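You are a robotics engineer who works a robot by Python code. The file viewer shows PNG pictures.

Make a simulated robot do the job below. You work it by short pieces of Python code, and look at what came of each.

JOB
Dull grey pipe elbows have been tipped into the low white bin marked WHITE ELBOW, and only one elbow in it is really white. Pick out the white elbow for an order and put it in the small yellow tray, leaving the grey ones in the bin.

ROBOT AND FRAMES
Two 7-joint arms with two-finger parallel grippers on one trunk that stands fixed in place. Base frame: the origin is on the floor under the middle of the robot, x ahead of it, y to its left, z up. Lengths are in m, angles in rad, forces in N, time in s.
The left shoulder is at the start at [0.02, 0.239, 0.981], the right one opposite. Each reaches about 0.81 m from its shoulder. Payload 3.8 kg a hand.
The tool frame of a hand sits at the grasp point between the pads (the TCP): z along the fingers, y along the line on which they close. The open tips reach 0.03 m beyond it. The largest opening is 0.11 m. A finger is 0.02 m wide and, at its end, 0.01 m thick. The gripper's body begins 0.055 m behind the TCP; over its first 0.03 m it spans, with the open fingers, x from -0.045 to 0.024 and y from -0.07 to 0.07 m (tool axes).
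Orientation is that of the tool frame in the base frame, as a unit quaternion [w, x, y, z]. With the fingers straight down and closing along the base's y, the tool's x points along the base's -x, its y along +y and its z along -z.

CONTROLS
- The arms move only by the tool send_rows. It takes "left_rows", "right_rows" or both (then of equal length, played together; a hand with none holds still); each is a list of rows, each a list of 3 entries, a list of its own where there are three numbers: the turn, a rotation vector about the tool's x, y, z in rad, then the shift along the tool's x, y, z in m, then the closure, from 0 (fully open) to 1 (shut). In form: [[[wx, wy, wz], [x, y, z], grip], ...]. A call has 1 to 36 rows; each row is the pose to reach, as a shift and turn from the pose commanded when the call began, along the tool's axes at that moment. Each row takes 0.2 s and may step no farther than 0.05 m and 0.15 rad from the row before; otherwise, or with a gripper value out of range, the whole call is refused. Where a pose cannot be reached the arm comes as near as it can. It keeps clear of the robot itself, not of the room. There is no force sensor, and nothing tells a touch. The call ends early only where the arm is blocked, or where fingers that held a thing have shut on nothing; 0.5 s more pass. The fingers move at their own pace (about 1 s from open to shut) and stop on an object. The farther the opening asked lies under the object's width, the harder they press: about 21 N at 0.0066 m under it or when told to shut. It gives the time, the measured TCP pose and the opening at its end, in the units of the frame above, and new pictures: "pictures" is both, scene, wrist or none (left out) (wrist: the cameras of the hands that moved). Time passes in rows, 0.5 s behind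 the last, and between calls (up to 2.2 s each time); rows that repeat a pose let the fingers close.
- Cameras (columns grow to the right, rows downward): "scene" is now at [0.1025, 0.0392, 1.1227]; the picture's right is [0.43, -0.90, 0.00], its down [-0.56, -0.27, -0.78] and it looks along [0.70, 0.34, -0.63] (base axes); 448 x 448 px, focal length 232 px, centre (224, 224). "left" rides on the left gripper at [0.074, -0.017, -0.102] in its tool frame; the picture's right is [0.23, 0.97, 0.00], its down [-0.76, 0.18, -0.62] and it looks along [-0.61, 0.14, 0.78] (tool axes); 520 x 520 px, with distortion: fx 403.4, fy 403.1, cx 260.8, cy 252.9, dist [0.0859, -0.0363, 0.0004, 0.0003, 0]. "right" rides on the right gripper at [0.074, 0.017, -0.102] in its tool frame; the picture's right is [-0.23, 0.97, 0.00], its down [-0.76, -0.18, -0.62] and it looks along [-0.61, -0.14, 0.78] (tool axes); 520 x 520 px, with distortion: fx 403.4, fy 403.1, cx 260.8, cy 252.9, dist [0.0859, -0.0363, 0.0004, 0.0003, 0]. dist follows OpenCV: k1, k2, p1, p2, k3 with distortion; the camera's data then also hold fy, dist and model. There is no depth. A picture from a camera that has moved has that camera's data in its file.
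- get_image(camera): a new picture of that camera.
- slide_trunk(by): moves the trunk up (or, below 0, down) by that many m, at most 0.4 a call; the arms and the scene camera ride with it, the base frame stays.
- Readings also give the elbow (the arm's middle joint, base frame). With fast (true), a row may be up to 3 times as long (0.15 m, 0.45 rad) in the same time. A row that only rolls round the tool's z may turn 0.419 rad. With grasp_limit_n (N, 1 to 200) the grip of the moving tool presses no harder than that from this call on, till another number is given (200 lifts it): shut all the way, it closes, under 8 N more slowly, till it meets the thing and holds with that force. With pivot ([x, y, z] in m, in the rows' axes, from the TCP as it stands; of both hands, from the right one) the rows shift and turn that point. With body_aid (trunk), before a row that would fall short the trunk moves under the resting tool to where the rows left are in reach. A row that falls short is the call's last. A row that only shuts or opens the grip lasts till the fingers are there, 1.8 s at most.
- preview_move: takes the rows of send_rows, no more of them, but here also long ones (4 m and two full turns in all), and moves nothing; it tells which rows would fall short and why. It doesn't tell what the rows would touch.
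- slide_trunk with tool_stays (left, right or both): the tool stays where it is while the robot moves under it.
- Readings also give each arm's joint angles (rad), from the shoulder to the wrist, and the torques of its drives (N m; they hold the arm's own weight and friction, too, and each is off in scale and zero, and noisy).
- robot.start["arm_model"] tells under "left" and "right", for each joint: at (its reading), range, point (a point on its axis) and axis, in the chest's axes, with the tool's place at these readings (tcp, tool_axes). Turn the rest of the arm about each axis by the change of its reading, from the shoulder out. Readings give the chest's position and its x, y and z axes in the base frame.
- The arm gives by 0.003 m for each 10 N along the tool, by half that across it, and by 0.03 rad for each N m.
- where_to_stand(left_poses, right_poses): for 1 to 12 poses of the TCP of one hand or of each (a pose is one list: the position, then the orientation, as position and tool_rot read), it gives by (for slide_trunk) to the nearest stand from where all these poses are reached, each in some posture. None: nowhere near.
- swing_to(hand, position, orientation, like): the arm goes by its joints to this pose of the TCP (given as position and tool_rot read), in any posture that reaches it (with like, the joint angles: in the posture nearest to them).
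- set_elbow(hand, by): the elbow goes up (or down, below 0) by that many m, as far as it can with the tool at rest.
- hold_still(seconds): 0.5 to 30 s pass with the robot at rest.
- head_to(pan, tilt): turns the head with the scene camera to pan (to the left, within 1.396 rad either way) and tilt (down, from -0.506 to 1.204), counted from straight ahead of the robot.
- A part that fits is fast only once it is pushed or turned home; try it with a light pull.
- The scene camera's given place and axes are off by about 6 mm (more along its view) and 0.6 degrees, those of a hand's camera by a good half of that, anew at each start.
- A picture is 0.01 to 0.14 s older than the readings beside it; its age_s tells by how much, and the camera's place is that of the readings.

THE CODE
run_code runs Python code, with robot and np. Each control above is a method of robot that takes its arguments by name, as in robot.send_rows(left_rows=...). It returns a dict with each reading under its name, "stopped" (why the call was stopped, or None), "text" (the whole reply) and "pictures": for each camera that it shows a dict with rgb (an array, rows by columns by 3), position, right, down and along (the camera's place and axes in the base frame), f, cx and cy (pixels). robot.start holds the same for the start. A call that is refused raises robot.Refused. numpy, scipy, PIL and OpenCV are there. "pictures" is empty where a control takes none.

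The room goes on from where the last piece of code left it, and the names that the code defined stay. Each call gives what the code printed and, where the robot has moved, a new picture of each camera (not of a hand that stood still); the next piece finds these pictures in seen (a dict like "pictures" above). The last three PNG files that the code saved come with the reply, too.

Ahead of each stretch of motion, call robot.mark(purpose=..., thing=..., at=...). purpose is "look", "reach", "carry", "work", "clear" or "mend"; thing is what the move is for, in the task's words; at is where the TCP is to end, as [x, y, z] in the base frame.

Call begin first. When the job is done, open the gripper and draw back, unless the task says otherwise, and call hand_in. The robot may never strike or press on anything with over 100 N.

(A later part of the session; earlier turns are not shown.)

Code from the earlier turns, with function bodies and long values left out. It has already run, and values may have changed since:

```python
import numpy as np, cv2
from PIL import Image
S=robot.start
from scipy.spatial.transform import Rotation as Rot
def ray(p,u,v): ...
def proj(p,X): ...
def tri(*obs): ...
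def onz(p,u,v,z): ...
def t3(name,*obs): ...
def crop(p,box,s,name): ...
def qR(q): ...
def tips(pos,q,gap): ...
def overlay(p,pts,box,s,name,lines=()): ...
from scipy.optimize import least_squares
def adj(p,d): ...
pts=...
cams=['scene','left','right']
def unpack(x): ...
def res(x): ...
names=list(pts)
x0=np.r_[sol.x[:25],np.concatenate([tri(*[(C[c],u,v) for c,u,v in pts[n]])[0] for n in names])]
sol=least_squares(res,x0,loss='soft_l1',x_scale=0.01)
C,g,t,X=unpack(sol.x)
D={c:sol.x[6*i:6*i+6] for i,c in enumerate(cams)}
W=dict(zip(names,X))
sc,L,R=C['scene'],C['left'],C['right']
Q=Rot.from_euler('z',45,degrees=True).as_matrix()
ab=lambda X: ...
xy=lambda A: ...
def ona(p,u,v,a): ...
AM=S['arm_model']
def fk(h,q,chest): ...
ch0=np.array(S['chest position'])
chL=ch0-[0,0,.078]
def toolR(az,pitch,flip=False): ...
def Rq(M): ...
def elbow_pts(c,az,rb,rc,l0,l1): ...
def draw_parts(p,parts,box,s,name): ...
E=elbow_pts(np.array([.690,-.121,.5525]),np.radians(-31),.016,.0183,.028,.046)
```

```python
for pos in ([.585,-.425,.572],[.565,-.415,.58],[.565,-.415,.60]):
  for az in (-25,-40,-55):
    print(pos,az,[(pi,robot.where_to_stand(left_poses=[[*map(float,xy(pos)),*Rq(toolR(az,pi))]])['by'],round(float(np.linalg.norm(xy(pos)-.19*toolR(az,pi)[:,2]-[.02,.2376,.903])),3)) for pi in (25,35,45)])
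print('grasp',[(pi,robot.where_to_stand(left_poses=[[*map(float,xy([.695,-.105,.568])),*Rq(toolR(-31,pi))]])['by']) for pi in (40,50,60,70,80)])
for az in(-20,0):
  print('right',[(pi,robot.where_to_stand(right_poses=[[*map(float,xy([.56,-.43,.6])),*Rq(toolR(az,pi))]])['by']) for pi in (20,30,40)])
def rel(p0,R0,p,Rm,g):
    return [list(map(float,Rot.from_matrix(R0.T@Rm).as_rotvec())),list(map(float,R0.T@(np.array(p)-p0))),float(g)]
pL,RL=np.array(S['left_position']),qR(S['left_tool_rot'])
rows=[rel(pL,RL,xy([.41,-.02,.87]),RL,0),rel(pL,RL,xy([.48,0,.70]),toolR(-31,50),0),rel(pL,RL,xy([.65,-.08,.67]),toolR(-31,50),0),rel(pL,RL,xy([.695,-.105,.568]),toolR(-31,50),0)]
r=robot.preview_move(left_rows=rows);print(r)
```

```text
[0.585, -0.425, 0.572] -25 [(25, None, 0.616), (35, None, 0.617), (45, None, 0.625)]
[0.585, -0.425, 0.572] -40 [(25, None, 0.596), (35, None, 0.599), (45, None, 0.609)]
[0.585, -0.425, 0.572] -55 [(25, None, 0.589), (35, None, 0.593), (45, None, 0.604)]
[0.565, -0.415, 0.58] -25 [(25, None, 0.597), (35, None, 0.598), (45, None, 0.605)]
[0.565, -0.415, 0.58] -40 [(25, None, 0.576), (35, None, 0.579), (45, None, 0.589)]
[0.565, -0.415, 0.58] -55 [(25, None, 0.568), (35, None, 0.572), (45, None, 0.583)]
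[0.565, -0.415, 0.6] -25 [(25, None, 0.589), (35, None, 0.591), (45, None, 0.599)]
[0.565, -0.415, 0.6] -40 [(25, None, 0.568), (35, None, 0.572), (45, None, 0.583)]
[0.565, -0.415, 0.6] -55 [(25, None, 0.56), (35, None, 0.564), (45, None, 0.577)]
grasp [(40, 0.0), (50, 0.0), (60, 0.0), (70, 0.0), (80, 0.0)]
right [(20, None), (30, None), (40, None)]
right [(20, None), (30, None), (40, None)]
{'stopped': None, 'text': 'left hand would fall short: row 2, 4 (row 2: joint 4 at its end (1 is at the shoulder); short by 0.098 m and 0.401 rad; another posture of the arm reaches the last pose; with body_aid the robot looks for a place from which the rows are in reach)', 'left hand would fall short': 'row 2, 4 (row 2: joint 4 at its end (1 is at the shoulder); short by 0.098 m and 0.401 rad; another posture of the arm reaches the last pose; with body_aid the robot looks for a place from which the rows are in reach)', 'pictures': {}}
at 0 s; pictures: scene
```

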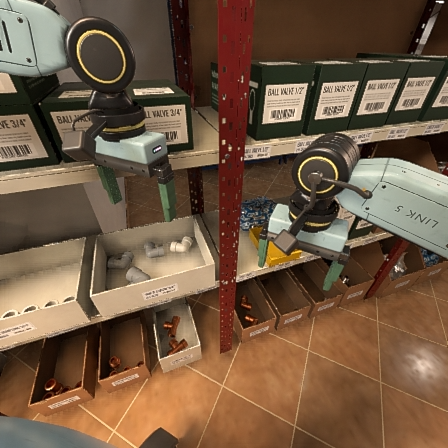

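```python
sh=np.array([.02,.2376,0])
for ang in (0,10,20,40):
    Z=Rot.from_euler('z',ang,degrees=True).as_matrix()
    out=[]
    for pos,az,pi in [([.585,-.425,.572],-40,45),([.565,-.415,.58],-40,45),([.565,-.415,.58],-40,35),([.565,-.415,.6],-55,35),([.565,-.415,.65],-55,35)]:
        p=sh+Z@(xy(pos)-sh);Rm=Z@toolR(az,pi);w=p-.19*Rm[:,2]
        out.append((robot.where_to_stand(left_poses=[[*map(float,p),*Rq(Rm)]])['by'],round(float(np.linalg.norm(w-[.02,.2376,.903])),3),round(float(np.linalg.norm(w-[.02,.2376,.981])),3)))
    print(ang,out)
def ik(h,p,Rm,q0,chest,elbow=None,w=0.01):
    lo,hi=np.array(AM[h]['range']).T
    def f(q):
        t,M,P,_=fk(h,q,chest)
        r=np.r_[(t-p)*10,Rot.from_matrix(M@Rm.T).as_rotvec()*2,(q-q0)*w]
        if elbow is not None:r=np.r_[r,(P[3]-elbow)*.1]
        return r
    s=least_squares(f,np.clip(q0,lo+1e-3,hi-1e-3),bounds=(lo,hi));return s.x,np.linalg.norm(s.fun[:6])
for pos,az,pi in [([.585,-.425,.572],-40,45),([.695,-.105,.568],-31,50),([.48,0,.7],-31,50)]:
  for q0 in ([.5,1,.5,1,2,-.5,.7],[1,0,0,1,0,0,0],[1,.3,1.5,1,1.5,-.5,0]):
    q,e=ik('left',xy(pos),toolR(az,pi),np.array(q0,float),chL);_,_,P,_=fk('left',q,chL);print(pos,q,round(e,4),ab(P[3]),ab(P[5]))
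```

```text
0 [(None, 0.609, 0.639), (None, 0.589, 0.618), (None, 0.579, 0.612), (None, 0.564, 0.596), (0.0, 0.549, 0.575)]
10 [(None, 0.609, 0.639), (None, 0.589, 0.618), (None, 0.579, 0.612), (None, 0.564, 0.596), (0.0, 0.549, 0.575)]
20 [(None, 0.609, 0.639), (None, 0.589, 0.618), (None, 0.579, 0.612), (None, 0.564, 0.596), (0.0, 0.549, 0.575)]
40 [(None, 0.609, 0.639), (None, 0.589, 0.618), (None, 0.579, 0.612), (None, 0.564, 0.596), (0.0, 0.549, 0.575)]
[0.585, -0.425, 0.572] [ 1.0377 -0.0075 -0.8511  0.607   0.1942 -0.8377  0.7591] 0.0002 [ 0.3678 -0.0668  0.7562] [ 0.4821 -0.3386  0.7064]
[0.585, -0.425, 0.572] [ 0.9346 -0.2172 -0.06    0.6068 -0.3702 -0.8151  0.417 ] 0.0001 [ 0.323  -0.0877  0.7402] [ 0.4821 -0.3386  0.7063]
[0.585, -0.425, 0.572] [ 0.9359 -0.269   0.1133  0.607  -0.4926 -0.7918  0.3463] 0.0003 [ 0.3136 -0.0942  0.742 ] [ 0.4821 -0.3386  0.7063]
[0.695, -0.105, 0.568] [ 0.4771  0.7592 -0.452   1.5175  0.4805 -1.0861  0.6033] 0.0002 [0.4279 0.2086 0.6997] [ 0.5903 -0.0421  0.7135]
[0.695, -0.105, 0.568] [ 0.41    0.2083  0.235   1.5174  0.1108 -1.2661 -0.0163] 0.0001 [0.3412 0.0987 0.6267] [ 0.5903 -0.0421  0.7135]
[0.695, -0.105, 0.568] [ 0.4434  0.1001  0.3581  1.5174  0.0286 -1.2746 -0.1435] 0.0001 [0.3269 0.0693 0.6263] [ 0.5903 -0.042   0.7135]
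[0.48, 0, 0.7] [-0.6604  1.7474  0.3609  2.5133  0.7348 -1.1654  1.5315] 0.2396 [0.4497 0.3325 0.9391] [0.4024 0.0515 0.8485]
[0.48, 0, 0.7] [ 0.0819  0.3826  0.2208  2.5133  0.336  -1.9929  0.3394] 0.2396 [0.3089 0.2058 0.6099] [0.4024 0.0515 0.8484]
[0.48, 0, 0.7] [ 0.036   0.6013  0.1459  2.5133  0.4752 -1.8991  0.5731] 0.2396 [0.341 0.258 0.641] [0.4024 0.0515 0.8484]
at 0 s; pictures: scene
```

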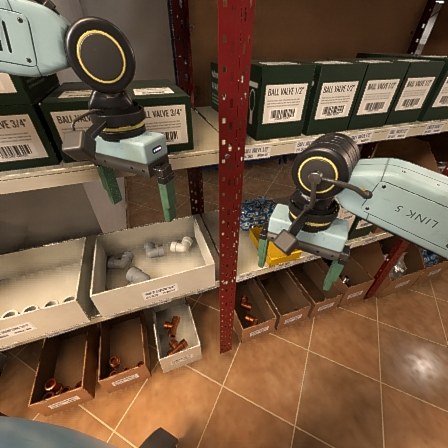

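```python
shz=np.array([.02,.2376,.981])
for d in (.57,.585,.595,.605,.612,.618):
    Rm=toolR(-40,45);w=xy([.585,-.425,.65])-.19*Rm[:,2];u=(w-shz)/np.linalg.norm(w-shz)
    Z=Rot.from_euler('z',25,degrees=True).as_matrix();Rm=Z@Rm;u=Z@u
    p=shz+u*d+.19*Rm[:,2]
    rows=[rel(pL,RL,xy([.45,-.05,.70]),RL,0),rel(pL,RL,shz+u*.5+.19*Rm[:,2],Rm,0),rel(pL,RL,p,Rm,0)]
    print(d,robot.preview_move(left_rows=rows)['text'])
for dz in(0,.078):
  rows=[rel(pL,RL,xy([.41,-.05,.87]),RL,0),rel(pL,RL,xy([.46,-.05,.68+dz]),toolR(-35,80),0),rel(pL,RL,xy([.55,-.07,.68+dz]),toolR(-31,55),0),rel(pL,RL,xy([.65,-.08,.67+dz]),toolR(-31,50),0),rel(pL,RL,xy([.695,-.105,.568+dz]),toolR(-31,50),0)]
  print(robot.preview_move(left_rows=rows)['text'])
```

```text
0.57 left hand would fall short: row 2, 3 (row 2: joint 1, 2 at its end (1 is at the shoulder); short by 0.04 m and 0.14 rad; another posture of the arm reaches the last pose; with body_aid the robot looks for a place from which the rows are in reach)
0.585 left hand would fall short: row 2, 3 (row 2: joint 1, 2 at its end (1 is at the shoulder); short by 0.04 m and 0.14 rad; another posture of the arm reaches the last pose; with body_aid the robot looks for a place from which the rows are in reach)
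0.595 left hand would fall short: row 2, 3 (row 2: joint 1, 2 at its end (1 is at the shoulder); short by 0.04 m and 0.14 rad; another posture of the arm reaches the last pose; with body_aid the robot looks for a place from which the rows are in reach)
0.605 left hand would fall short: row 2, 3 (row 2: joint 1, 2 at its end (1 is at the shoulder); short by 0.04 m and 0.14 rad; another posture of the arm reaches the last pose; with body_aid the robot looks for a place from which the rows are in reach)
0.612 left hand would fall short: row 2, 3 (row 2: joint 1, 2 at its end (1 is at the shoulder); short by 0.04 m and 0.14 rad; another posture of the arm reaches the last pose; with body_aid the robot looks for a place from which the rows are in reach)
0.618 left hand would fall short: row 2, 3 (row 2: joint 1, 2 at its end (1 is at the shoulder); short by 0.04 m and 0.14 rad; another posture of the arm reaches the last pose; with body_aid the robot looks for a place from which the rows are in reach)
left hand would fall short: row 5 (row 5: joint 1, 2 at its end (1 is at the shoulder); short by 0.09 m and 0.0 rad; another posture of the arm reaches the last pose; with body_aid the robot looks for a place from which the rows are in reach)
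left hand would fall short: row 5 (row 5: joint 1, 2 at its end (1 is at the shoulder); short by 0.02 m and 0.0 rad; another posture of the arm reaches the last pose; with body_aid the robot looks for a place from which the rows are in reach)
at 0 s; pictures: scene
```

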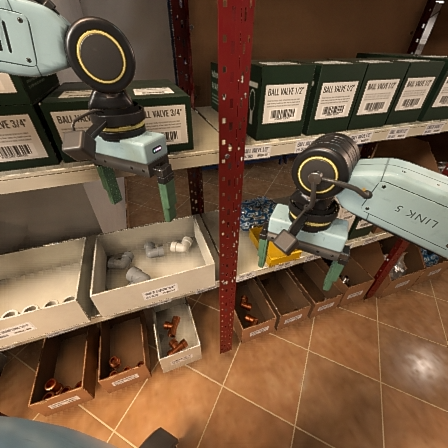

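```python
pR,RR=np.array(S['right_position']),qR(S['right_tool_rot'])
shr=np.array([.02,-.24,.981]);Mi=np.diag([1,-1,1.])
for d in (.57,.585,.595,.605,.612,.618):
    Rm=toolR(-40,45);w=xy([.585,-.425,.65])-.19*Rm[:,2];u=(w-shz)/np.linalg.norm(w-shz)
    Rm=Mi@Rm@Mi;u=Mi@u
    p=shr+u*d+.19*Rm[:,2]
    print(d,robot.preview_move(right_rows=[rel(pR,RR,p,Rm,0)])['text'])
crop(sc,(230,120,448,300),7,'a.png');crop(sc,(0,0,200,230),6,'b.png')
```

```text
0.57 every row is in reach
0.585 every row is in reach
0.595 every row is in reach
0.605 every row is in reach
0.612 every row is in reach
0.618 every row is in reach
at 0 s; pictures: scene, a.png, b.png
```

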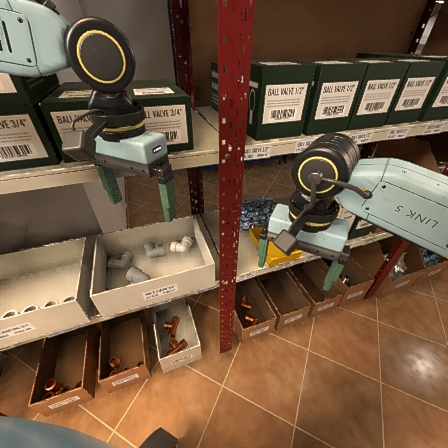

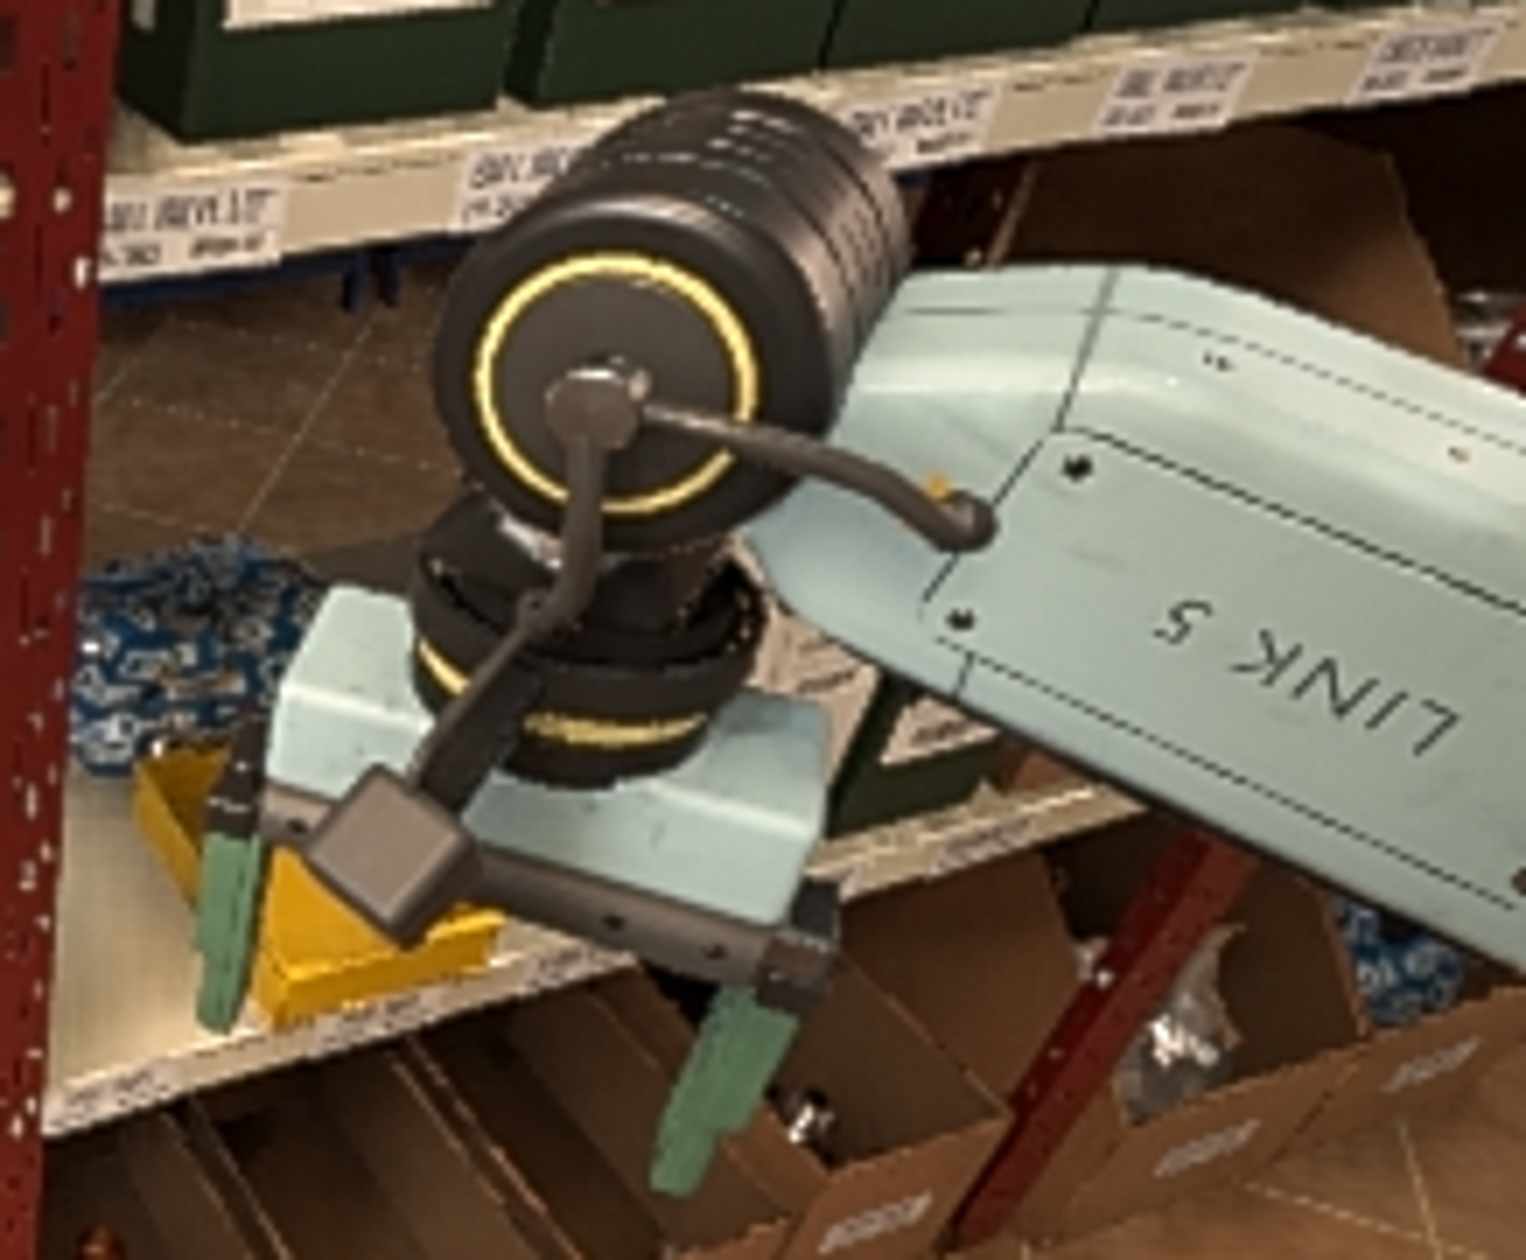

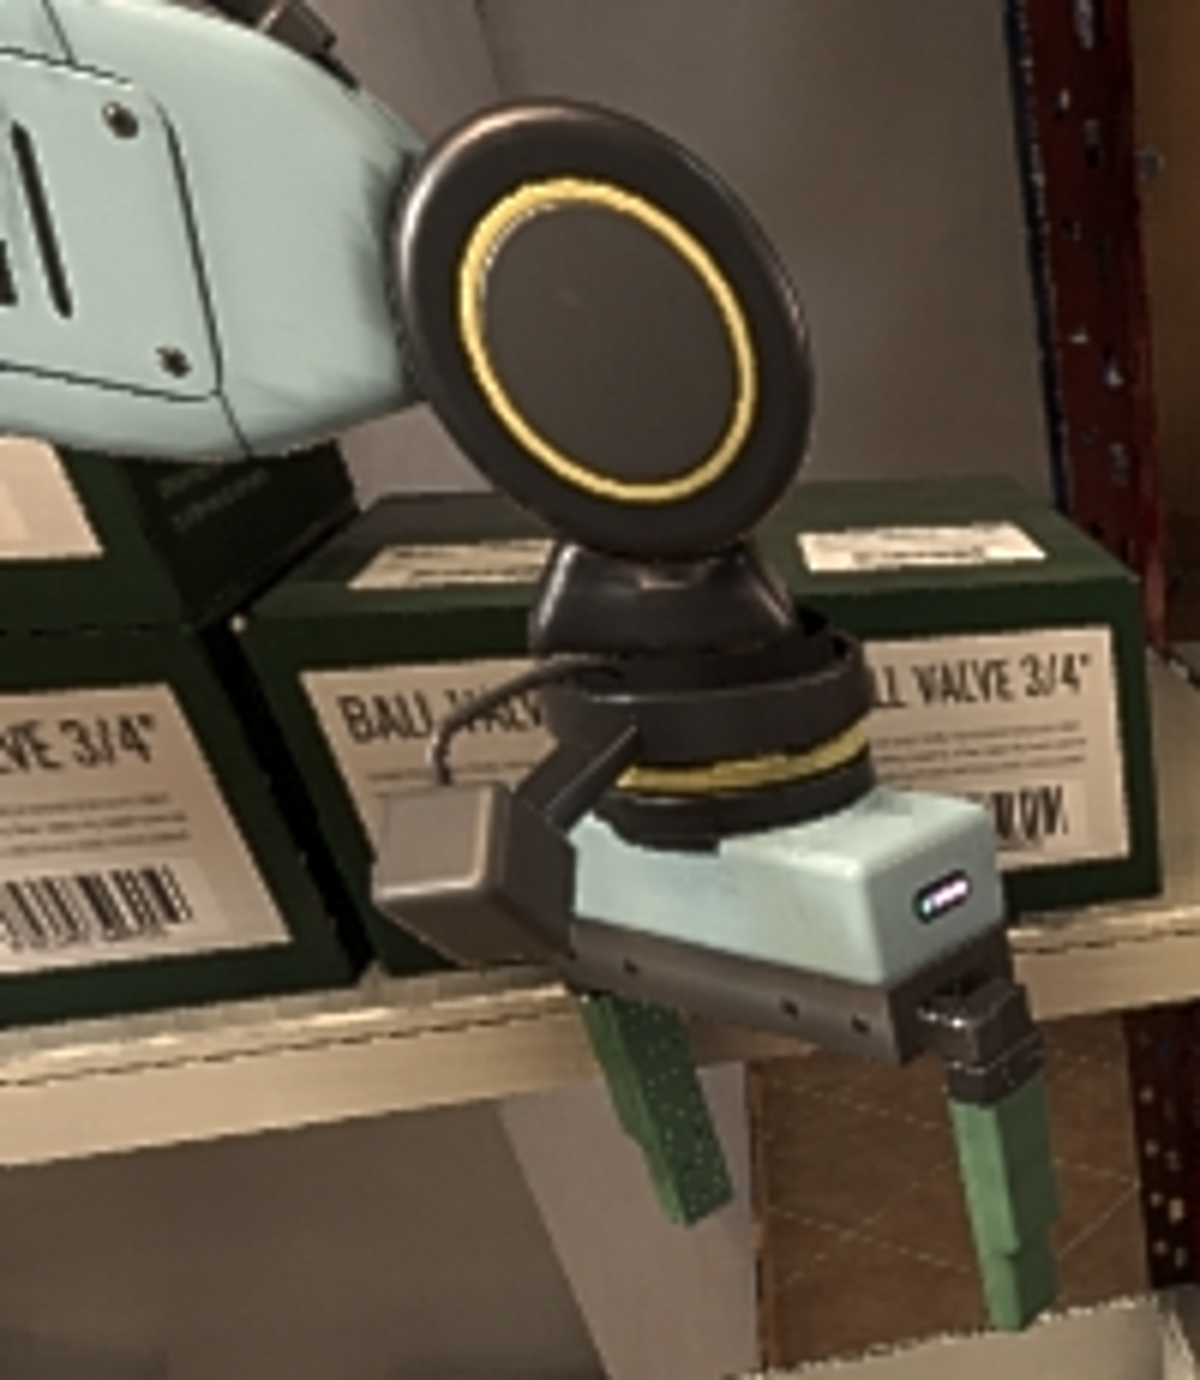

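```python
BOX={'upper':([.53,-1.2,.918],[.86,.8,1.3]),'shelf':([.53,-1.2,.5],[.86,.8,.53]),'post':([.525,-.257,0],[.565,-.19,2]),
'binF':([.52,-.18,.53],[.525,.139,.63]),'binR':([.52,-.18,.53],[.762,-.175,.63]),'binB':([.756,-.18,.53],[.762,.139,.63]),'binL':([.52,.134,.53],[.762,.139,.63]),'bin2':([.52,.165,.53],[.77,.5,.63]),
'biggrey':([.54,-.003,.53],[.65,.08,.59]),
'trayF':([.527,-.49,.53],[.534,-.371,.57]),'trayL':([.527,-.375,.53],[.693,-.371,.57]),'trayR':([.527,-.49,.53],[.693,-.486,.57])}
def hand_spheres(gap,h='left'):
    s=[];sg=-1 if h=='left' else 1
    for x in(-.045,-.01,.024):
        for y in np.linspace(-.07,.07,8):
            for z in(-.055,-.08,-.105):s.append(('body',x,y,z,0))
    for z in(-.12,-.145):s.append(('neck',0,0,z,.042))
    s.append(('cam',.082,sg*.019,-.112,.024))
    for sy in(-1,1):
        for x in(-.01,.01):
            for z in np.linspace(-.055,.03,18):
                for tk in(0,.01 if z>.005 else .016):s.append(('finger',x,sy*(gap/2+tk),z,0))
    return [a[0] for a in s],np.array([a[1:] for a in s])
def spheres(h,q,chest,gap):
    t,M,P,Ax=fk(h,q,chest);n,s=hand_spheres(gap,h);n=list(n)
    pts_=[*(t+s[:,:3]@M.T)];r=list(s[:,3])
    for nm,a,b,rr,k in[('upperarm',P[1],P[3],.06,8),('elbow',P[3],P[4],.06,3),('fore',P[4],P[5]+(P[4]-P[5])*.2,.048,8),('wrist',P[5]-.03*Ax[5],P[5]+.03*Ax[5],.042,3)]:
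        for p in np.linspace(a,b,k):n.append(nm);pts_.append(p);r.append(rr)
    return n,np.array(pts_),np.array(r)
def clear(q,chest,gap=.11,h='left',k=1):
    n,p,r=spheres(h,q,chest,gap);p=ab(p);out=[]
    for b,(lo,hi) in BOX.items():
        e=np.maximum(np.array(lo)-p,p-np.array(hi));d=np.linalg.norm(np.maximum(e,0),axis=1)+np.minimum(e.max(1),0)-r
        i=d.argmin();out.append((round(float(d[i]),3),n[i],b))
    return sorted(out)[:k]
qS=np.array(S['left_joint angles']);print(clear(qS,ch0,k=3))
cand=[]
for a in(.42,.46,.5):
 for b in(-.07,-.02):
  for pi in(55,65,75):
   for el in([.3,.35,.75],[.25,.25,.68],[.2,.42,.8],[.35,.4,.85]):
    p=xy([a,b,.76]);Rm=toolR(-31,pi)
    q,e=ik('left',p,Rm,np.array([-.1,.8,0,2.3,.6,-1.5,.7]),ch0,xy(el))
    if e>.01 or q[3]>2.42:continue
    cl=[clear(qS+(q-qS)*s,ch0)[0] for s in np.linspace(.1,1,10)]
    tr=np.array([ab(fk('left',qS+(q-qS)*s,ch0)[0]) for s in np.linspace(0,1,11)])
    cand.append((min(cl),a,b,pi,q,ab(fk('left',q,ch0)[2][3]),tr[5],np.linalg.norm(np.diff(tr,axis=0),axis=1).sum()))
for c in sorted(cand,key=lambda c:-c[0][0])[:25]:print(c)
```

```text
[(-0.015, 'body', 'upper'), (0.109, 'body', 'post'), (0.256, 'finger', 'binF')]
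((-0.046, 'body', 'upper'), 0.42, -0.07, 75, array([ 0.6064,  0.8532, -0.607 ,  2.398 ,  0.9596, -2.0071,  1.2806]), array([0.4507, 0.2131, 0.8104]), array([0.5016, 0.0727, 0.8058]), np.float64(0.3651306564730198))
((-0.046, 'body', 'upper'), 0.42, -0.07, 75, array([ 0.6063,  0.8532, -0.6069,  2.398 ,  0.9595, -2.0071,  1.2804]), array([0.4506, 0.2131, 0.8103]), array([0.5016, 0.0727, 0.8058]), np.float64(0.36514089803625005))
((-0.046, 'body', 'upper'), 0.42, -0.07, 75, array([ 0.6063,  0.8532, -0.6069,  2.398 ,  0.9596, -2.0071,  1.2805]), array([0.4506, 0.2131, 0.8104]), array([0.5016, 0.0727, 0.8058]), np.float64(0.36511798478306334))
((-0.046, 'body', 'upper'), 0.42, -0.07, 75, array([ 0.6067,  0.8533, -0.6073,  2.398 ,  0.9598, -2.0071,  1.2807]), array([0.4507, 0.2131, 0.8104]), array([0.5016, 0.0727, 0.8058]), np.float64(0.3651276936862017))
((-0.046, 'body', 'upper'), 0.46, -0.02, 75, array([ 0.3769,  1.0195, -0.3331,  2.3986,  1.0179, -1.8964,  1.1069]), array([0.4372, 0.28  , 0.8268]), array([0.5099, 0.0701, 0.8259]), np.float64(0.2919972607311559))
((-0.047, 'body', 'upper'), 0.46, -0.02, 75, array([ 0.3171,  0.8994, -0.2231,  2.3986,  0.9486, -2.0071,  1.0274]), array([0.4224, 0.2648, 0.7948]), array([0.5115, 0.0726, 0.8234]), np.float64(0.2982374321780747))
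((-0.047, 'body', 'upper'), 0.46, -0.02, 75, array([ 0.317 ,  0.8993, -0.223 ,  2.3986,  0.9485, -2.0071,  1.0272]), array([0.4224, 0.2648, 0.7947]), array([0.5115, 0.0726, 0.8234]), np.float64(0.29824348107057796))
((-0.047, 'body', 'upper'), 0.46, -0.02, 75, array([ 0.317 ,  0.8994, -0.223 ,  2.3986,  0.9485, -2.0071,  1.0273]), array([0.4224, 0.2648, 0.7947]), array([0.5115, 0.0726, 0.8234]), np.float64(0.2982237370071483))
((-0.052, 'body', 'upper'), 0.46, -0.07, 65, array([ 0.4982,  0.8996, -0.5188,  2.3963,  0.7626, -1.8914,  1.1444]), array([0.4417, 0.2384, 0.8072]), array([0.5234, 0.0691, 0.809 ]), np.float64(0.35354593184724625))
((-0.052, 'body', 'upper'), 0.5, -0.02, 65, array([ 0.2463,  1.0565, -0.2282,  2.3798,  0.8511, -1.7403,  1.0021]), array([0.4263, 0.3019, 0.8287]), array([0.53  , 0.0602, 0.8282]), np.float64(0.27614044542893434))
((-0.054, 'body', 'upper'), 0.46, -0.07, 65, array([ 0.3939,  0.7488, -0.3604,  2.3963,  0.6555, -2.0071,  0.9994]), array([0.416 , 0.2196, 0.7672]), array([0.5263, 0.0701, 0.8047]), np.float64(0.360409719067546))
((-0.054, 'body', 'upper'), 0.46, -0.07, 65, array([ 0.3936,  0.7486, -0.3601,  2.3963,  0.6552, -2.0071,  0.999 ]), array([0.4159, 0.2196, 0.7671]), array([0.5263, 0.0701, 0.8047]), np.float64(0.360416470982472))
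((-0.054, 'body', 'upper'), 0.46, -0.07, 65, array([ 0.3937,  0.7488, -0.3603,  2.3963,  0.6554, -2.0071,  0.9993]), array([0.4159, 0.2196, 0.7671]), array([0.5263, 0.0701, 0.8047]), np.float64(0.360397086986514))
((-0.055, 'body', 'upper'), 0.5, -0.02, 65, array([ 0.1927,  0.8636, -0.0867,  2.3799,  0.7499, -1.89  ,  0.8526]), array([0.4033, 0.2769, 0.7793]), array([0.5329, 0.0635, 0.8254]), np.float64(0.28476485391783907))
((-0.056, 'body', 'upper'), 0.46, -0.07, 75, array([ 0.591 ,  0.8865, -0.5393,  2.2912,  0.9617, -1.9507,  1.1465]), array([0.4518, 0.2239, 0.8163]), array([0.522 , 0.0712, 0.8165]), np.float64(0.35449352981410714))
((-0.056, 'body', 'upper'), 0.5, -0.02, 65, array([ 0.1859,  0.7941, -0.047 ,  2.3798,  0.707 , -1.9396,  0.7938]), array([0.3942, 0.2656, 0.7636]), array([0.5347, 0.065 , 0.8245]), np.float64(0.2889961239775308))
((-0.056, 'body', 'upper'), 0.5, -0.02, 75, array([ 0.3872,  1.0365, -0.3003,  2.2726,  1.0235, -1.8455,  0.9846]), array([0.4395, 0.2826, 0.8329]), array([0.5308, 0.0681, 0.8355]), np.float64(0.29033291493019453))
((-0.057, 'body', 'upper'), 0.46, -0.07, 75, array([ 0.5426,  0.8291, -0.467 ,  2.2912,  0.918 , -2.0071,  1.1014]), array([0.4429, 0.2165, 0.7999]), array([0.5232, 0.0722, 0.815 ]), np.float64(0.35810286747608544))
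((-0.057, 'body', 'upper'), 0.46, -0.07, 75, array([ 0.5424,  0.829 , -0.4669,  2.2912,  0.9179, -2.0071,  1.1013]), array([0.4429, 0.2165, 0.7998]), array([0.5232, 0.0722, 0.815 ]), np.float64(0.35811265260692254))
((-0.057, 'body', 'upper'), 0.46, -0.07, 75, array([ 0.5425,  0.8291, -0.4669,  2.2912,  0.918 , -2.0071,  1.1014]), array([0.4429, 0.2165, 0.7999]), array([0.5232, 0.0722, 0.815 ]), np.float64(0.35809051227746996))
((-0.057, 'body', 'upper'), 0.5, -0.07, 55, array([ 0.2651,  0.7197, -0.2326,  2.3746,  0.4572, -1.8472,  0.8258]), array([0.3941, 0.2351, 0.7504]), array([0.5483, 0.0602, 0.8067]), np.float64(0.34547575546281706))
((-0.057, 'body', 'upper'), 0.5, -0.07, 55, array([ 0.2733,  0.7446, -0.2509,  2.3746,  0.4726, -1.8349,  0.8512]), array([0.3985, 0.2389, 0.7558]), array([0.5478, 0.0603, 0.8072]), np.float64(0.3446701855249036))
((-0.059, 'body', 'upper'), 0.5, -0.07, 55, array([ 0.2162,  0.45  , -0.0681,  2.3746,  0.2719, -1.9517,  0.5385]), array([0.3445, 0.1872, 0.7031]), array([0.5562, 0.0598, 0.8024]), np.float64(0.35593254490681014))
((-0.059, 'body', 'upper'), 0.5, -0.07, 55, array([ 0.3834,  0.9472, -0.4417,  2.3746,  0.5865, -1.7187,  1.0535]), array([0.432 , 0.2637, 0.8071]), array([0.5453, 0.0614, 0.8118]), np.float64(0.34106839844616055))
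((-0.059, 'body', 'upper'), 0.5, -0.02, 65, array([ 0.1829,  0.6922,  0.0057,  2.3798,  0.6369, -2.0071,  0.7012]), array([0.3801, 0.247 , 0.7426]), array([0.538 , 0.0671, 0.8235]), np.float64(0.2958849284407276))
at 0 s; pictures: none, as the robot has not moved
```

```python
from scipy.interpolate import PchipInterpolator,CubicSpline
from scipy.spatial.transform import RotationSpline
def path(ps,Rs,gs,step=.035,rstep=.11,ease=True,n=None):
    ps=np.array(ps);rs=Rot.from_matrix(np.array(Rs))
    d=np.maximum(np.linalg.norm(np.diff(ps,axis=0),axis=1)/step,(rs[:-1].inv()*rs[1:]).magnitude()/rstep)
    s=np.r_[0,np.cumsum(np.maximum(d,1e-3))]
    n=n or int(np.ceil(s[-1]*1.2))+1
    u=np.linspace(0,1,n+1)[1:]
    if ease:
        v=np.minimum(1,np.minimum(np.arange(n)+.8,n-np.arange(n)-.4)/2.2);u=np.cumsum(v)/v.sum()
    u=np.minimum(u*s[-1],s[-1])
    rv=PchipInterpolator(s,(rs[0].inv()*rs).as_rotvec())(u)
    return list(zip(PchipInterpolator(s,ps)(u),(rs[0]*Rot.from_rotvec(rv)).as_matrix(),np.interp(u,s,gs)))
G=lambda gap:1-gap/.11
def sim(pa,q,chest,h='left',show=True,k=1):
    for p,Rm,g in pa:
        q,e=ik(h,p,Rm,q,chest)
        if show:print(ab(p),np.round(q,2),round(e,3),'elb',np.round(ab(fk(h,q,chest)[2][3]),2),clear(q,chest,.11*(1-g),h,k))
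    return q
pa1=path([pL,xy([.425,-.015,.90]),xy([.41,.04,.775])],[RL,toolR(-42,90),toolR(-31,86)],[0,.2,G(.072)])
q1=sim(pa1,qS,ch0)
print(robot.preview_move(left_rows=[rel(pL,RL,*r) for r in pa1])['text'])
print([clear(q1,ch0-[0,0,z],.072) for z in (0,.04,.078)])
cand=[]
for pos in([.56,-.03,.675],[.6,-.05,.67],[.64,-.073,.66]):
  for pi in(50,56):
   for el in([.3,.35,.65],[.3,.2,.6],[.4,.35,.75]):
    q,e=ik('left',xy(pos),toolR(-31,pi),np.array([.2,.8,0,2.,.6,-1.5,.7]),chL,xy(el))
    cl=[clear(q1+(q-q1)*s,chL,.072)[0] for s in np.linspace(.05,1,20)]
    tr=np.array([ab(fk('left',q1+(q-q1)*s,chL)[0]) for s in np.linspace(0,1,11)])
    cand.append((min(cl),pos,pi,np.round(q,2),ab(fk('left',q,chL)[2][3]),tr[5]))
for c in sorted(cand,key=lambda c:-c[0][0])[:25]:print(c)
```

```text
[ 0.453  -0.0285  0.9132] [-0.4   2.17  0.57  2.15  2.09 -1.36  0.82] 0.0 elb [0.43 0.27 1.15] [(-0.004, 'body', 'upper')]
[ 0.431  -0.0192  0.9048] [-0.36  2.15  0.55  2.24  2.08 -1.34  0.91] 0.0 elb [0.43 0.27 1.15] [(0.018, 'body', 'upper')]
[ 0.4178 -0.0077  0.8901] [-0.33  2.12  0.52  2.32  2.03 -1.32  1.  ] 0.0 elb [0.43 0.28 1.14] [(0.026, 'elbow', 'upper')]
[0.4081 0.0038 0.8696] [-0.32  2.07  0.46  2.4   1.96 -1.29  1.09] 0.0 elb [0.43 0.29 1.13] [(0.028, 'elbow', 'upper')]
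[0.4021 0.0155 0.8435] [-0.33  2.02  0.4   2.47  1.85 -1.25  1.18] 0.0 elb [0.44 0.3  1.12] [(0.028, 'elbow', 'upper')]
[0.402  0.0275 0.8119] [-0.36  1.96  0.32  2.51  1.7  -1.23  1.25] 0.023 elb [0.44 0.31 1.09] [(0.024, 'elbow', 'upper')]
[0.4069 0.0365 0.7856] [-0.4   1.89  0.26  2.51  1.58 -1.23  1.29] 0.052 elb [0.45 0.32 1.07] [(0.019, 'elbow', 'upper')]
[0.41  0.04  0.775] [-0.43  1.85  0.26  2.51  1.52 -1.24  1.3 ] 0.05 elb [0.45 0.33 1.06] [(0.017, 'elbow', 'upper')]
left hand would fall short: row 6, 7, 8 (row 6: joint 4 at its end (1 is at the shoulder); short by 0.006 m and 0.017 rad; the last pose is in reach with the trunk moved by 0.05 m; with body_aid the robot looks for a place from which the rows are in reach)
[[(0.017, 'elbow', 'upper')], [(0.017, 'elbow', 'upper')], [(0.017, 'elbow', 'upper')]]
((0.018, 'elbow', 'upper'), [0.56, -0.03, 0.675], 50, array([ 0.11,  0.45,  0.18,  2.29,  0.32, -1.74,  0.34]), array([0.3276, 0.2149, 0.6205]), array([0.5252, 0.0116, 0.7021]))
((0.017, 'elbow', 'upper'), [0.56, -0.03, 0.675], 50, array([ 0.07,  0.76,  0.03,  2.29,  0.48, -1.61,  0.64]), array([0.3714, 0.2786, 0.672 ]), array([0.5133, 0.0154, 0.6919]))
((0.017, 'elbow', 'upper'), [0.56, -0.03, 0.675], 50, array([ 0.09,  1.04, -0.14,  2.29,  0.58, -1.46,  0.9 ]), array([0.4085, 0.3168, 0.7388]), array([0.5072, 0.0192, 0.6868]))
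((0.017, 'elbow', 'upper'), [0.56, -0.03, 0.675], 56, array([ 0.15,  0.77,  0.  ,  2.25,  0.56, -1.72,  0.64]), array([0.3856, 0.267 , 0.6782]), array([0.5172, 0.0222, 0.6942]))
((0.017, 'elbow', 'upper'), [0.56, -0.03, 0.675], 56, array([ 0.18,  0.47,  0.16,  2.25,  0.37, -1.86,  0.35]), array([0.3448, 0.2039, 0.6278]), array([0.5313, 0.0199, 0.7042]))
((0.017, 'elbow', 'upper'), [0.56, -0.03, 0.675], 56, array([ 0.19,  1.03, -0.17,  2.25,  0.69, -1.55,  0.87]), array([0.4182, 0.3049, 0.741 ]), array([0.5095, 0.0244, 0.6893]))
((0.014, 'elbow', 'upper'), [0.6, -0.05, 0.67], 50, array([ 0.25,  1.01, -0.25,  2.12,  0.59, -1.41,  0.83]), array([0.4231, 0.2924, 0.7372]), array([0.5347, 0.0166, 0.6885]))
((0.013, 'wrist', 'upper'), [0.6, -0.05, 0.67], 50, array([ 0.19,  0.76, -0.04,  2.12,  0.48, -1.55,  0.6 ]), array([0.3907, 0.257 , 0.6781]), array([0.5417, 0.0132, 0.695 ]))
((0.009, 'wrist', 'upper'), [0.6, -0.05, 0.67], 50, array([ 0.21,  0.47,  0.13,  2.12,  0.32, -1.67,  0.31]), array([0.3503, 0.1973, 0.63  ]), array([0.5543, 0.0106, 0.7067]))
((0.008, 'wrist', 'upper'), [0.6, -0.05, 0.67], 56, array([ 0.34,  0.99, -0.28,  2.07,  0.69, -1.5 ,  0.79]), array([0.4317, 0.2802, 0.7402]), array([0.5372, 0.022 , 0.6903]))
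((0.005, 'wrist', 'upper'), [0.6, -0.05, 0.67], 56, array([ 0.27,  0.76, -0.07,  2.07,  0.56, -1.65,  0.59]), array([0.4031, 0.2455, 0.6851]), array([0.5456, 0.02  , 0.6966]))
((0.005, 'wrist', 'upper'), [0.64, -0.073, 0.66], 50, array([ 0.41,  0.95, -0.37,  1.93,  0.59, -1.34,  0.76]), array([0.4363, 0.2632, 0.7351]), array([0.5642, 0.0149, 0.6874]))
((0.001, 'wrist', 'upper'), [0.6, -0.05, 0.67], 56, array([ 0.28,  0.48,  0.11,  2.07,  0.37, -1.78,  0.32]), array([0.3656, 0.1868, 0.6385]), array([0.5603, 0.0188, 0.7082]))
((0.001, 'wrist', 'upper'), [0.64, -0.073, 0.66], 50, array([ 0.32,  0.74, -0.13,  1.93,  0.48, -1.46,  0.55]), array([0.4077, 0.2317, 0.6844]), array([0.5722, 0.0121, 0.6956]))
((-0.001, 'wrist', 'upper'), [0.64, -0.073, 0.66], 56, array([ 0.48,  0.94, -0.39,  1.88,  0.68, -1.44,  0.71]), array([0.444 , 0.2506, 0.7392]), array([0.567 , 0.0203, 0.6884]))
((-0.005, 'wrist', 'upper'), [0.64, -0.073, 0.66], 50, array([ 0.31,  0.48,  0.07,  1.93,  0.32, -1.57,  0.29]), array([0.3709, 0.1781, 0.6413]), array([0.5856, 0.0107, 0.709 ]))
((-0.005, 'wrist', 'upper'), [0.64, -0.073, 0.66], 56, array([ 0.4 ,  0.74, -0.16,  1.88,  0.55, -1.56,  0.53]), array([0.4186, 0.22  , 0.6922]), array([0.5764, 0.019 , 0.6966]))
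((-0.012, 'wrist', 'upper'), [0.64, -0.073, 0.66], 56, array([ 0.38,  0.49,  0.05,  1.88,  0.36, -1.68,  0.29]), array([0.3845, 0.1678, 0.6509]), array([0.5916, 0.019 , 0.71  ]))
at 0 s; pictures: scene
```

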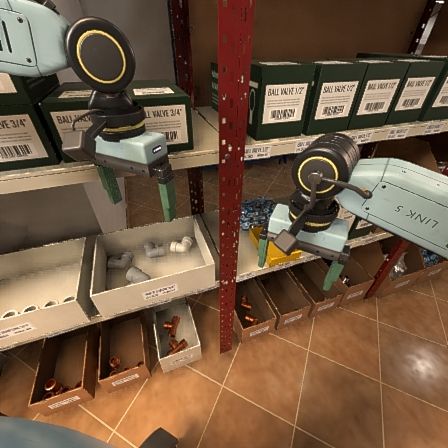

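```python
robot.mark(purpose='look',thing='room for the left arm beside the white bin',at=list(map(float,pL)))
r=robot.head_to(pan=1.05,tilt=.6);print(r['text'])
sc2=adj(r['pictures']['scene'],D['scene'])
ln=[(xy([.53,-.3,z]),xy([.53,.7,z])) for z in(.53,.92,.95)]
_,_,P,_=fk('left',qS,ch0)
overlay(sc2,P[2:],(0,0,448,448),3,'a.png',ln)
```

```text
time_s: 1.4
left_position: [0.3514, 0.3052, 0.9158]
left_tool_rot: [0.0, -0.001, 1.0, -0.001]
left_finger_gap: 0.11
left_joint angles: [-0.417, 2.187, 0.578, 2.1, 2.096, -1.361, 0.777]
left_joint torques: [9.27, 7.21, 5.27, -2.94, 0.0, -0.07, 0.09]
left_elbow: [0.1241, 0.4934, 1.1518]
right_position: [0.4199, 0.034, 0.8058]
right_tool_rot: [0.0, -0.001, 1.0, 0.001]
right_finger_gap: 0.1102
right_joint angles: [1.457, 0.126, -1.384, 1.548, -1.689, 1.738, -1.74]
right_joint torques: [15.99, -0.26, 7.15, 1.12, 0.02, 0.06, 0.1]
right_elbow: [0.3408, -0.2495, 0.9493]
trunk travel left (down, up): [-0.078, 0.492]
chest position: [-0.0001, -0.0012, 0.9812]
chest axes: [[1.0, 0.0, 0.0], [0.0, 1.0, 0.0], [0.0, 0.0, 1.0]]
head pan, tilt: [1.051, 0.6]
at 1 s; pictures: scene, a.png
```

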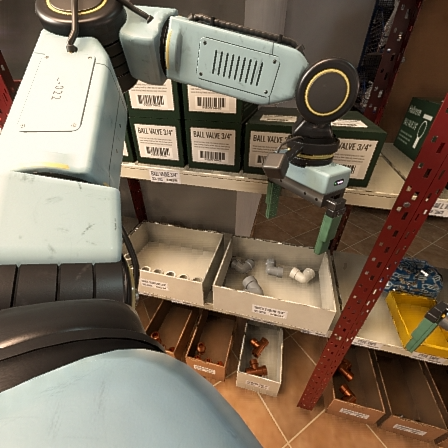

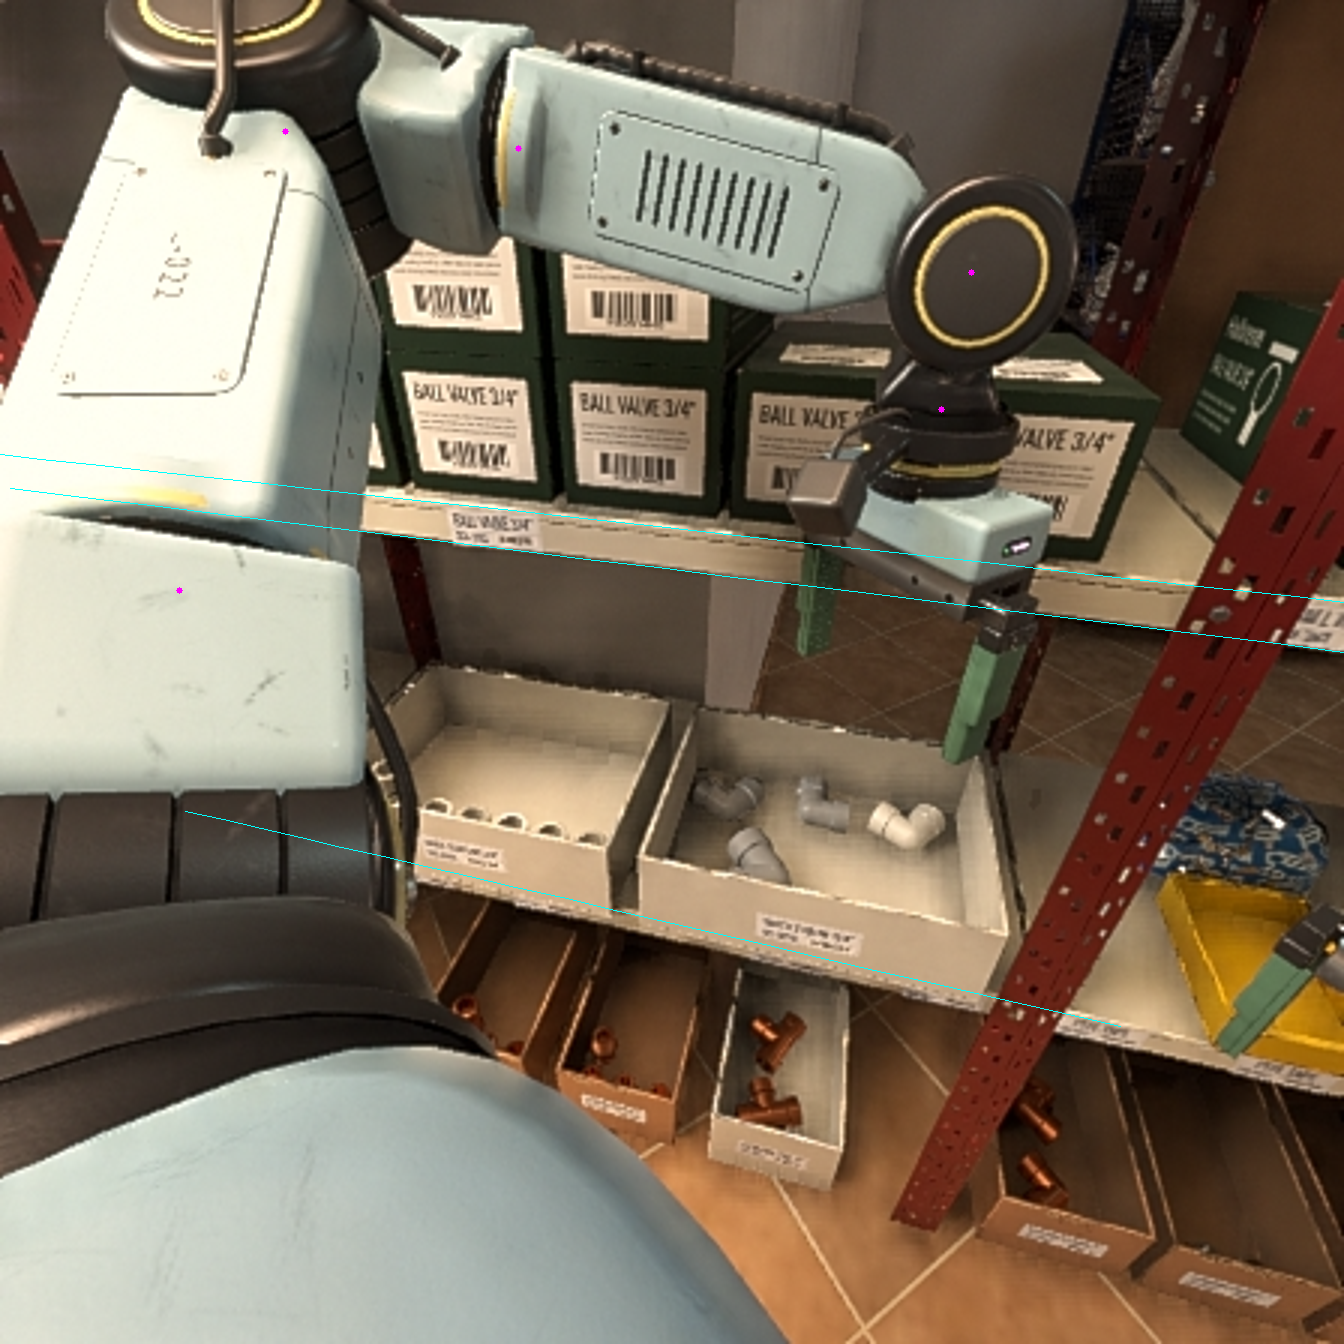

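```python
print('left post',ona(sc2,35/3,300/3,.53))
def cyl(c,ax,r,hl):
    u=np.cross(ax,[.3,.5,.8]);u/=np.linalg.norm(u);v=np.cross(ax,u);th=np.linspace(0,2*np.pi,16,endpoint=False)[:,None]
    return np.vstack([c+s*hl*ax+r*(np.cos(th)*u+np.sin(th)*v) for s in(-1,0,1)])
def spheres(h,q,chest,gap):
    t,M,P,Ax=fk(h,q,chest);n,s=hand_spheres(gap,h);n=list(n)
    pts_=[*(t+s[:,:3]@M.T)];r=list(s[:,3])
    for nm,a,b,rr,k in[('upperarm',P[1],P[3]+(P[1]-P[3])*.12,.06,8),('elbow',(P[3]+P[4])/2,P[4],.058,2),('fore',P[4],P[5]+(P[4]-P[5])*.25,.05,8)]:
        for p in np.linspace(a,b,k):n.append(nm);pts_.append(p);r.append(rr)
    for nm,pp in[('elbowcyl',cyl(P[3],Ax[3],.052,.062)),('wrist',cyl(P[5],Ax[5],.037,.047))]:
        for p in pp:n.append(nm);pts_.append(p);r.append(0)
    return n,np.array(pts_),np.array(r)
n,p,r_=spheres('left',qS,ch0,.11)
overlay(sc2,p[r_==0],(0,0,448,300),3,'a.png')
for end,az in(([.405,-.02,.86],-31),([.405,-.02,.82],-31),([.40,-.04,.78],-31),([.415,0,.76],-31)):
  pa1=path([pL,xy([.425,-.027,.90]),xy(end)],[RL,toolR(-40,90),toolR(az,90)],[0,.2,G(.072)])
  q1=sim(pa1,qS,ch0,show=False);print(end,q1,clear(q1,chL,.072,k=2),robot.preview_move(left_rows=[rel(pL,RL,*r) for r in pa1])['text'])
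  cand=[]
  for pos in([.5,-.04,.675],[.55,-.04,.675],[.6,-.055,.67]):
   for pi in(50,58):
    for el in([.3,.35,.65],[.3,.2,.6]):
     q,e=ik('left',xy(pos),toolR(-31,pi),np.array([.2,.8,0,2.,.6,-1.5,.7]),chL,xy(el))
     cl=[clear(q1+(q-q1)*s,chL,.072)[0] for s in np.linspace(.1,1,14)]
     tr=np.array([ab(fk('left',q1+(q-q1)*s,chL)[0]) for s in np.linspace(0,1,11)])
     cand.append((min(cl),int(np.argmin([c[0] for c in cl])),pos,pi,np.round(q,2),tr[5]))
  for c in sorted(cand,key=lambda c:-c[0][0])[:8]:print('   ',c)
```

```text
left post [0.53   0.5754 1.0682]
[0.405, -0.02, 0.86] [-0.4158  2.1965  0.4919  2.3629  1.9859 -1.1751  1.2339] [(0.02, 'elbowcyl', 'upper'), (0.146, 'body', 'post')] every row is in reach
    ((0.013, 'elbow', 'upper'), 3, [0.5, -0.04, 0.675], 50, array([ 0.05,  0.73, -0.08,  2.46,  0.38, -1.73,  0.76]), array([0.5059, 0.026 , 0.7203]))
    ((0.013, 'elbow', 'upper'), 2, [0.5, -0.04, 0.675], 50, array([ 0.05,  0.45,  0.05,  2.46,  0.24, -1.82,  0.47]), array([0.5139, 0.0219, 0.7236]))
    ((0.013, 'elbow', 'upper'), 3, [0.5, -0.04, 0.675], 58, array([ 0.16,  0.73, -0.1 ,  2.4 ,  0.52, -1.86,  0.77]), array([0.5084, 0.0347, 0.7276]))
    ((0.013, 'elbow', 'upper'), 2, [0.5, -0.04, 0.675], 58, array([ 0.15,  0.46,  0.04,  2.4 ,  0.34, -1.98,  0.49]), array([0.5201, 0.0329, 0.7308]))
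    ((0.01, 'elbow', 'upper'), 3, [0.55, -0.04, 0.675], 50, array([ 0.1 ,  0.75, -0.02,  2.31,  0.45, -1.64,  0.67]), array([0.5318, 0.0201, 0.7376]))
    ((0.007, 'wrist', 'upper'), 5, [0.55, -0.04, 0.675], 50, array([ 0.12,  0.45,  0.13,  2.31,  0.3 , -1.75,  0.38]), array([0.5426, 0.019 , 0.7449]))
    ((0.0, 'wrist', 'upper'), 6, [0.55, -0.04, 0.675], 58, array([ 0.2 ,  0.76, -0.05,  2.25,  0.57, -1.77,  0.67]), array([0.5354, 0.03  , 0.7437]))
    ((-0.003, 'wrist', 'upper'), 7, [0.55, -0.04, 0.675], 58, array([ 0.21,  0.47,  0.11,  2.25,  0.37, -1.91,  0.39]), array([0.5493, 0.031 , 0.7506]))
[0.405, -0.02, 0.82] [-0.5198  2.2086  0.4527  2.3876  1.8592 -1.0773  1.2943] [(0.011, 'elbowcyl', 'upper'), (0.116, 'finger', 'binF')] every row is in reach
    ((0.011, 'elbow', 'upper'), 2, [0.5, -0.04, 0.675], 50, array([ 0.05,  0.73, -0.08,  2.46,  0.38, -1.73,  0.76]), array([0.503 , 0.025 , 0.7045]))
    ((0.011, 'elbow', 'upper'), 1, [0.5, -0.04, 0.675], 50, array([ 0.05,  0.45,  0.05,  2.46,  0.24, -1.82,  0.47]), array([0.5115, 0.0207, 0.7087]))
    ((0.011, 'elbow', 'upper'), 2, [0.5, -0.04, 0.675], 58, array([ 0.16,  0.73, -0.1 ,  2.4 ,  0.52, -1.86,  0.77]), array([0.5068, 0.0337, 0.7113]))
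    ((0.011, 'elbow', 'upper'), 1, [0.5, -0.04, 0.675], 58, array([ 0.15,  0.46,  0.04,  2.4 ,  0.34, -1.98,  0.49]), array([0.5189, 0.0317, 0.7154]))
    ((0.009, 'elbow', 'upper'), 2, [0.55, -0.04, 0.675], 50, array([ 0.1 ,  0.75, -0.02,  2.31,  0.45, -1.64,  0.67]), array([0.53  , 0.019 , 0.7208]))
    ((0.009, 'elbow', 'upper'), 2, [0.55, -0.04, 0.675], 50, array([ 0.12,  0.45,  0.13,  2.31,  0.3 , -1.75,  0.38]), array([0.5415, 0.0176, 0.729 ]))
    ((0.008, 'elbow', 'upper'), 3, [0.55, -0.04, 0.675], 58, array([ 0.2 ,  0.76, -0.05,  2.25,  0.57, -1.77,  0.67]), array([0.5349, 0.029 , 0.7265]))
    ((0.003, 'wrist', 'upper'), 6, [0.55, -0.04, 0.675], 58, array([ 0.21,  0.47,  0.11,  2.25,  0.37, -1.91,  0.39]), array([0.5494, 0.0296, 0.7344]))
[0.4, -0.04, 0.78] [-0.6869  2.3185  0.4687  2.3595  1.7589 -0.9383  1.3958] [(-0.001, 'elbowcyl', 'upper'), (0.097, 'finger', 'binF')] every row is in reach
    ((0.005, 'elbow', 'upper'), 0, [0.5, -0.04, 0.675], 58, array([ 0.16,  0.73, -0.1 ,  2.4 ,  0.52, -1.86,  0.77]), array([0.515 , 0.0362, 0.7   ]))
    ((0.004, 'elbowcyl', 'upper'), 0, [0.5, -0.04, 0.675], 50, array([ 0.05,  0.73, -0.08,  2.46,  0.38, -1.73,  0.76]), array([0.5098, 0.027 , 0.6929]))
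    ((0.004, 'elbow', 'upper'), 0, [0.5, -0.04, 0.675], 50, array([ 0.05,  0.45,  0.05,  2.46,  0.24, -1.82,  0.47]), array([0.5191, 0.024 , 0.6976]))
    ((0.004, 'elbow', 'upper'), 1, [0.5, -0.04, 0.675], 58, array([ 0.15,  0.46,  0.04,  2.4 ,  0.34, -1.98,  0.49]), array([0.5277, 0.0353, 0.7047]))
    ((0.002, 'elbow', 'upper'), 2, [0.55, -0.04, 0.675], 50, array([ 0.1 ,  0.75, -0.02,  2.31,  0.45, -1.64,  0.67]), array([0.5379, 0.0207, 0.7093]))
    ((0.002, 'elbow', 'upper'), 1, [0.55, -0.04, 0.675], 50, array([ 0.12,  0.45,  0.13,  2.31,  0.3 , -1.75,  0.38]), array([0.5502, 0.0207, 0.7183]))
    ((0.002, 'elbow', 'upper'), 2, [0.55, -0.04, 0.675], 58, array([ 0.2 ,  0.76, -0.05,  2.25,  0.57, -1.77,  0.67]), array([0.5442, 0.0314, 0.7153]))
    ((0.002, 'elbow', 'upper'), 1, [0.55, -0.04, 0.675], 58, array([ 0.21,  0.47,  0.11,  2.25,  0.37, -1.91,  0.39]), array([0.5593, 0.0332, 0.7241]))
[0.415, 0, 0.76] [-0.647   2.1463  0.3522  2.3995  1.6265 -0.9928  1.3411] [(0.002, 'elbowcyl', 'upper'), (0.076, 'finger', 'binF')] every row is in reach
    ((0.004, 'elbow', 'upper'), 0, [0.5, -0.04, 0.675], 50, array([ 0.05,  0.73, -0.08,  2.46,  0.38, -1.73,  0.76]), array([0.4988, 0.0289, 0.6738]))
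    ((0.004, 'elbow', 'upper'), 0, [0.5, -0.04, 0.675], 50, array([ 0.05,  0.45,  0.05,  2.46,  0.24, -1.82,  0.47]), array([0.5074, 0.024 , 0.6783]))
    ((0.004, 'elbow', 'upper'), 0, [0.5, -0.04, 0.675], 58, array([ 0.16,  0.73, -0.1 ,  2.4 ,  0.52, -1.86,  0.77]), array([0.504 , 0.0374, 0.6796]))
    ((0.004, 'elbow', 'upper'), 0, [0.5, -0.04, 0.675], 58, array([ 0.15,  0.46,  0.04,  2.4 ,  0.34, -1.98,  0.49]), array([0.5162, 0.0346, 0.6841]))
    ((0.003, 'elbow', 'upper'), 0, [0.55, -0.04, 0.675], 50, array([ 0.1 ,  0.75, -0.02,  2.31,  0.45, -1.64,  0.67]), array([0.5275, 0.0237, 0.6873]))
    ((0.003, 'elbow', 'upper'), 0, [0.55, -0.04, 0.675], 50, array([ 0.12,  0.45,  0.13,  2.31,  0.3 , -1.75,  0.38]), array([0.5393, 0.0213, 0.6959]))
    ((0.003, 'elbow', 'upper'), 0, [0.55, -0.04, 0.675], 58, array([ 0.2 ,  0.76, -0.05,  2.25,  0.57, -1.77,  0.67]), array([0.5338, 0.0336, 0.6921]))
    ((0.003, 'elbow', 'upper'), 0, [0.55, -0.04, 0.675], 58, array([ 0.21,  0.47,  0.11,  2.25,  0.37, -1.91,  0.39]), array([0.5484, 0.0331, 0.7005]))
at 1 s; pictures: scene, a.png
```

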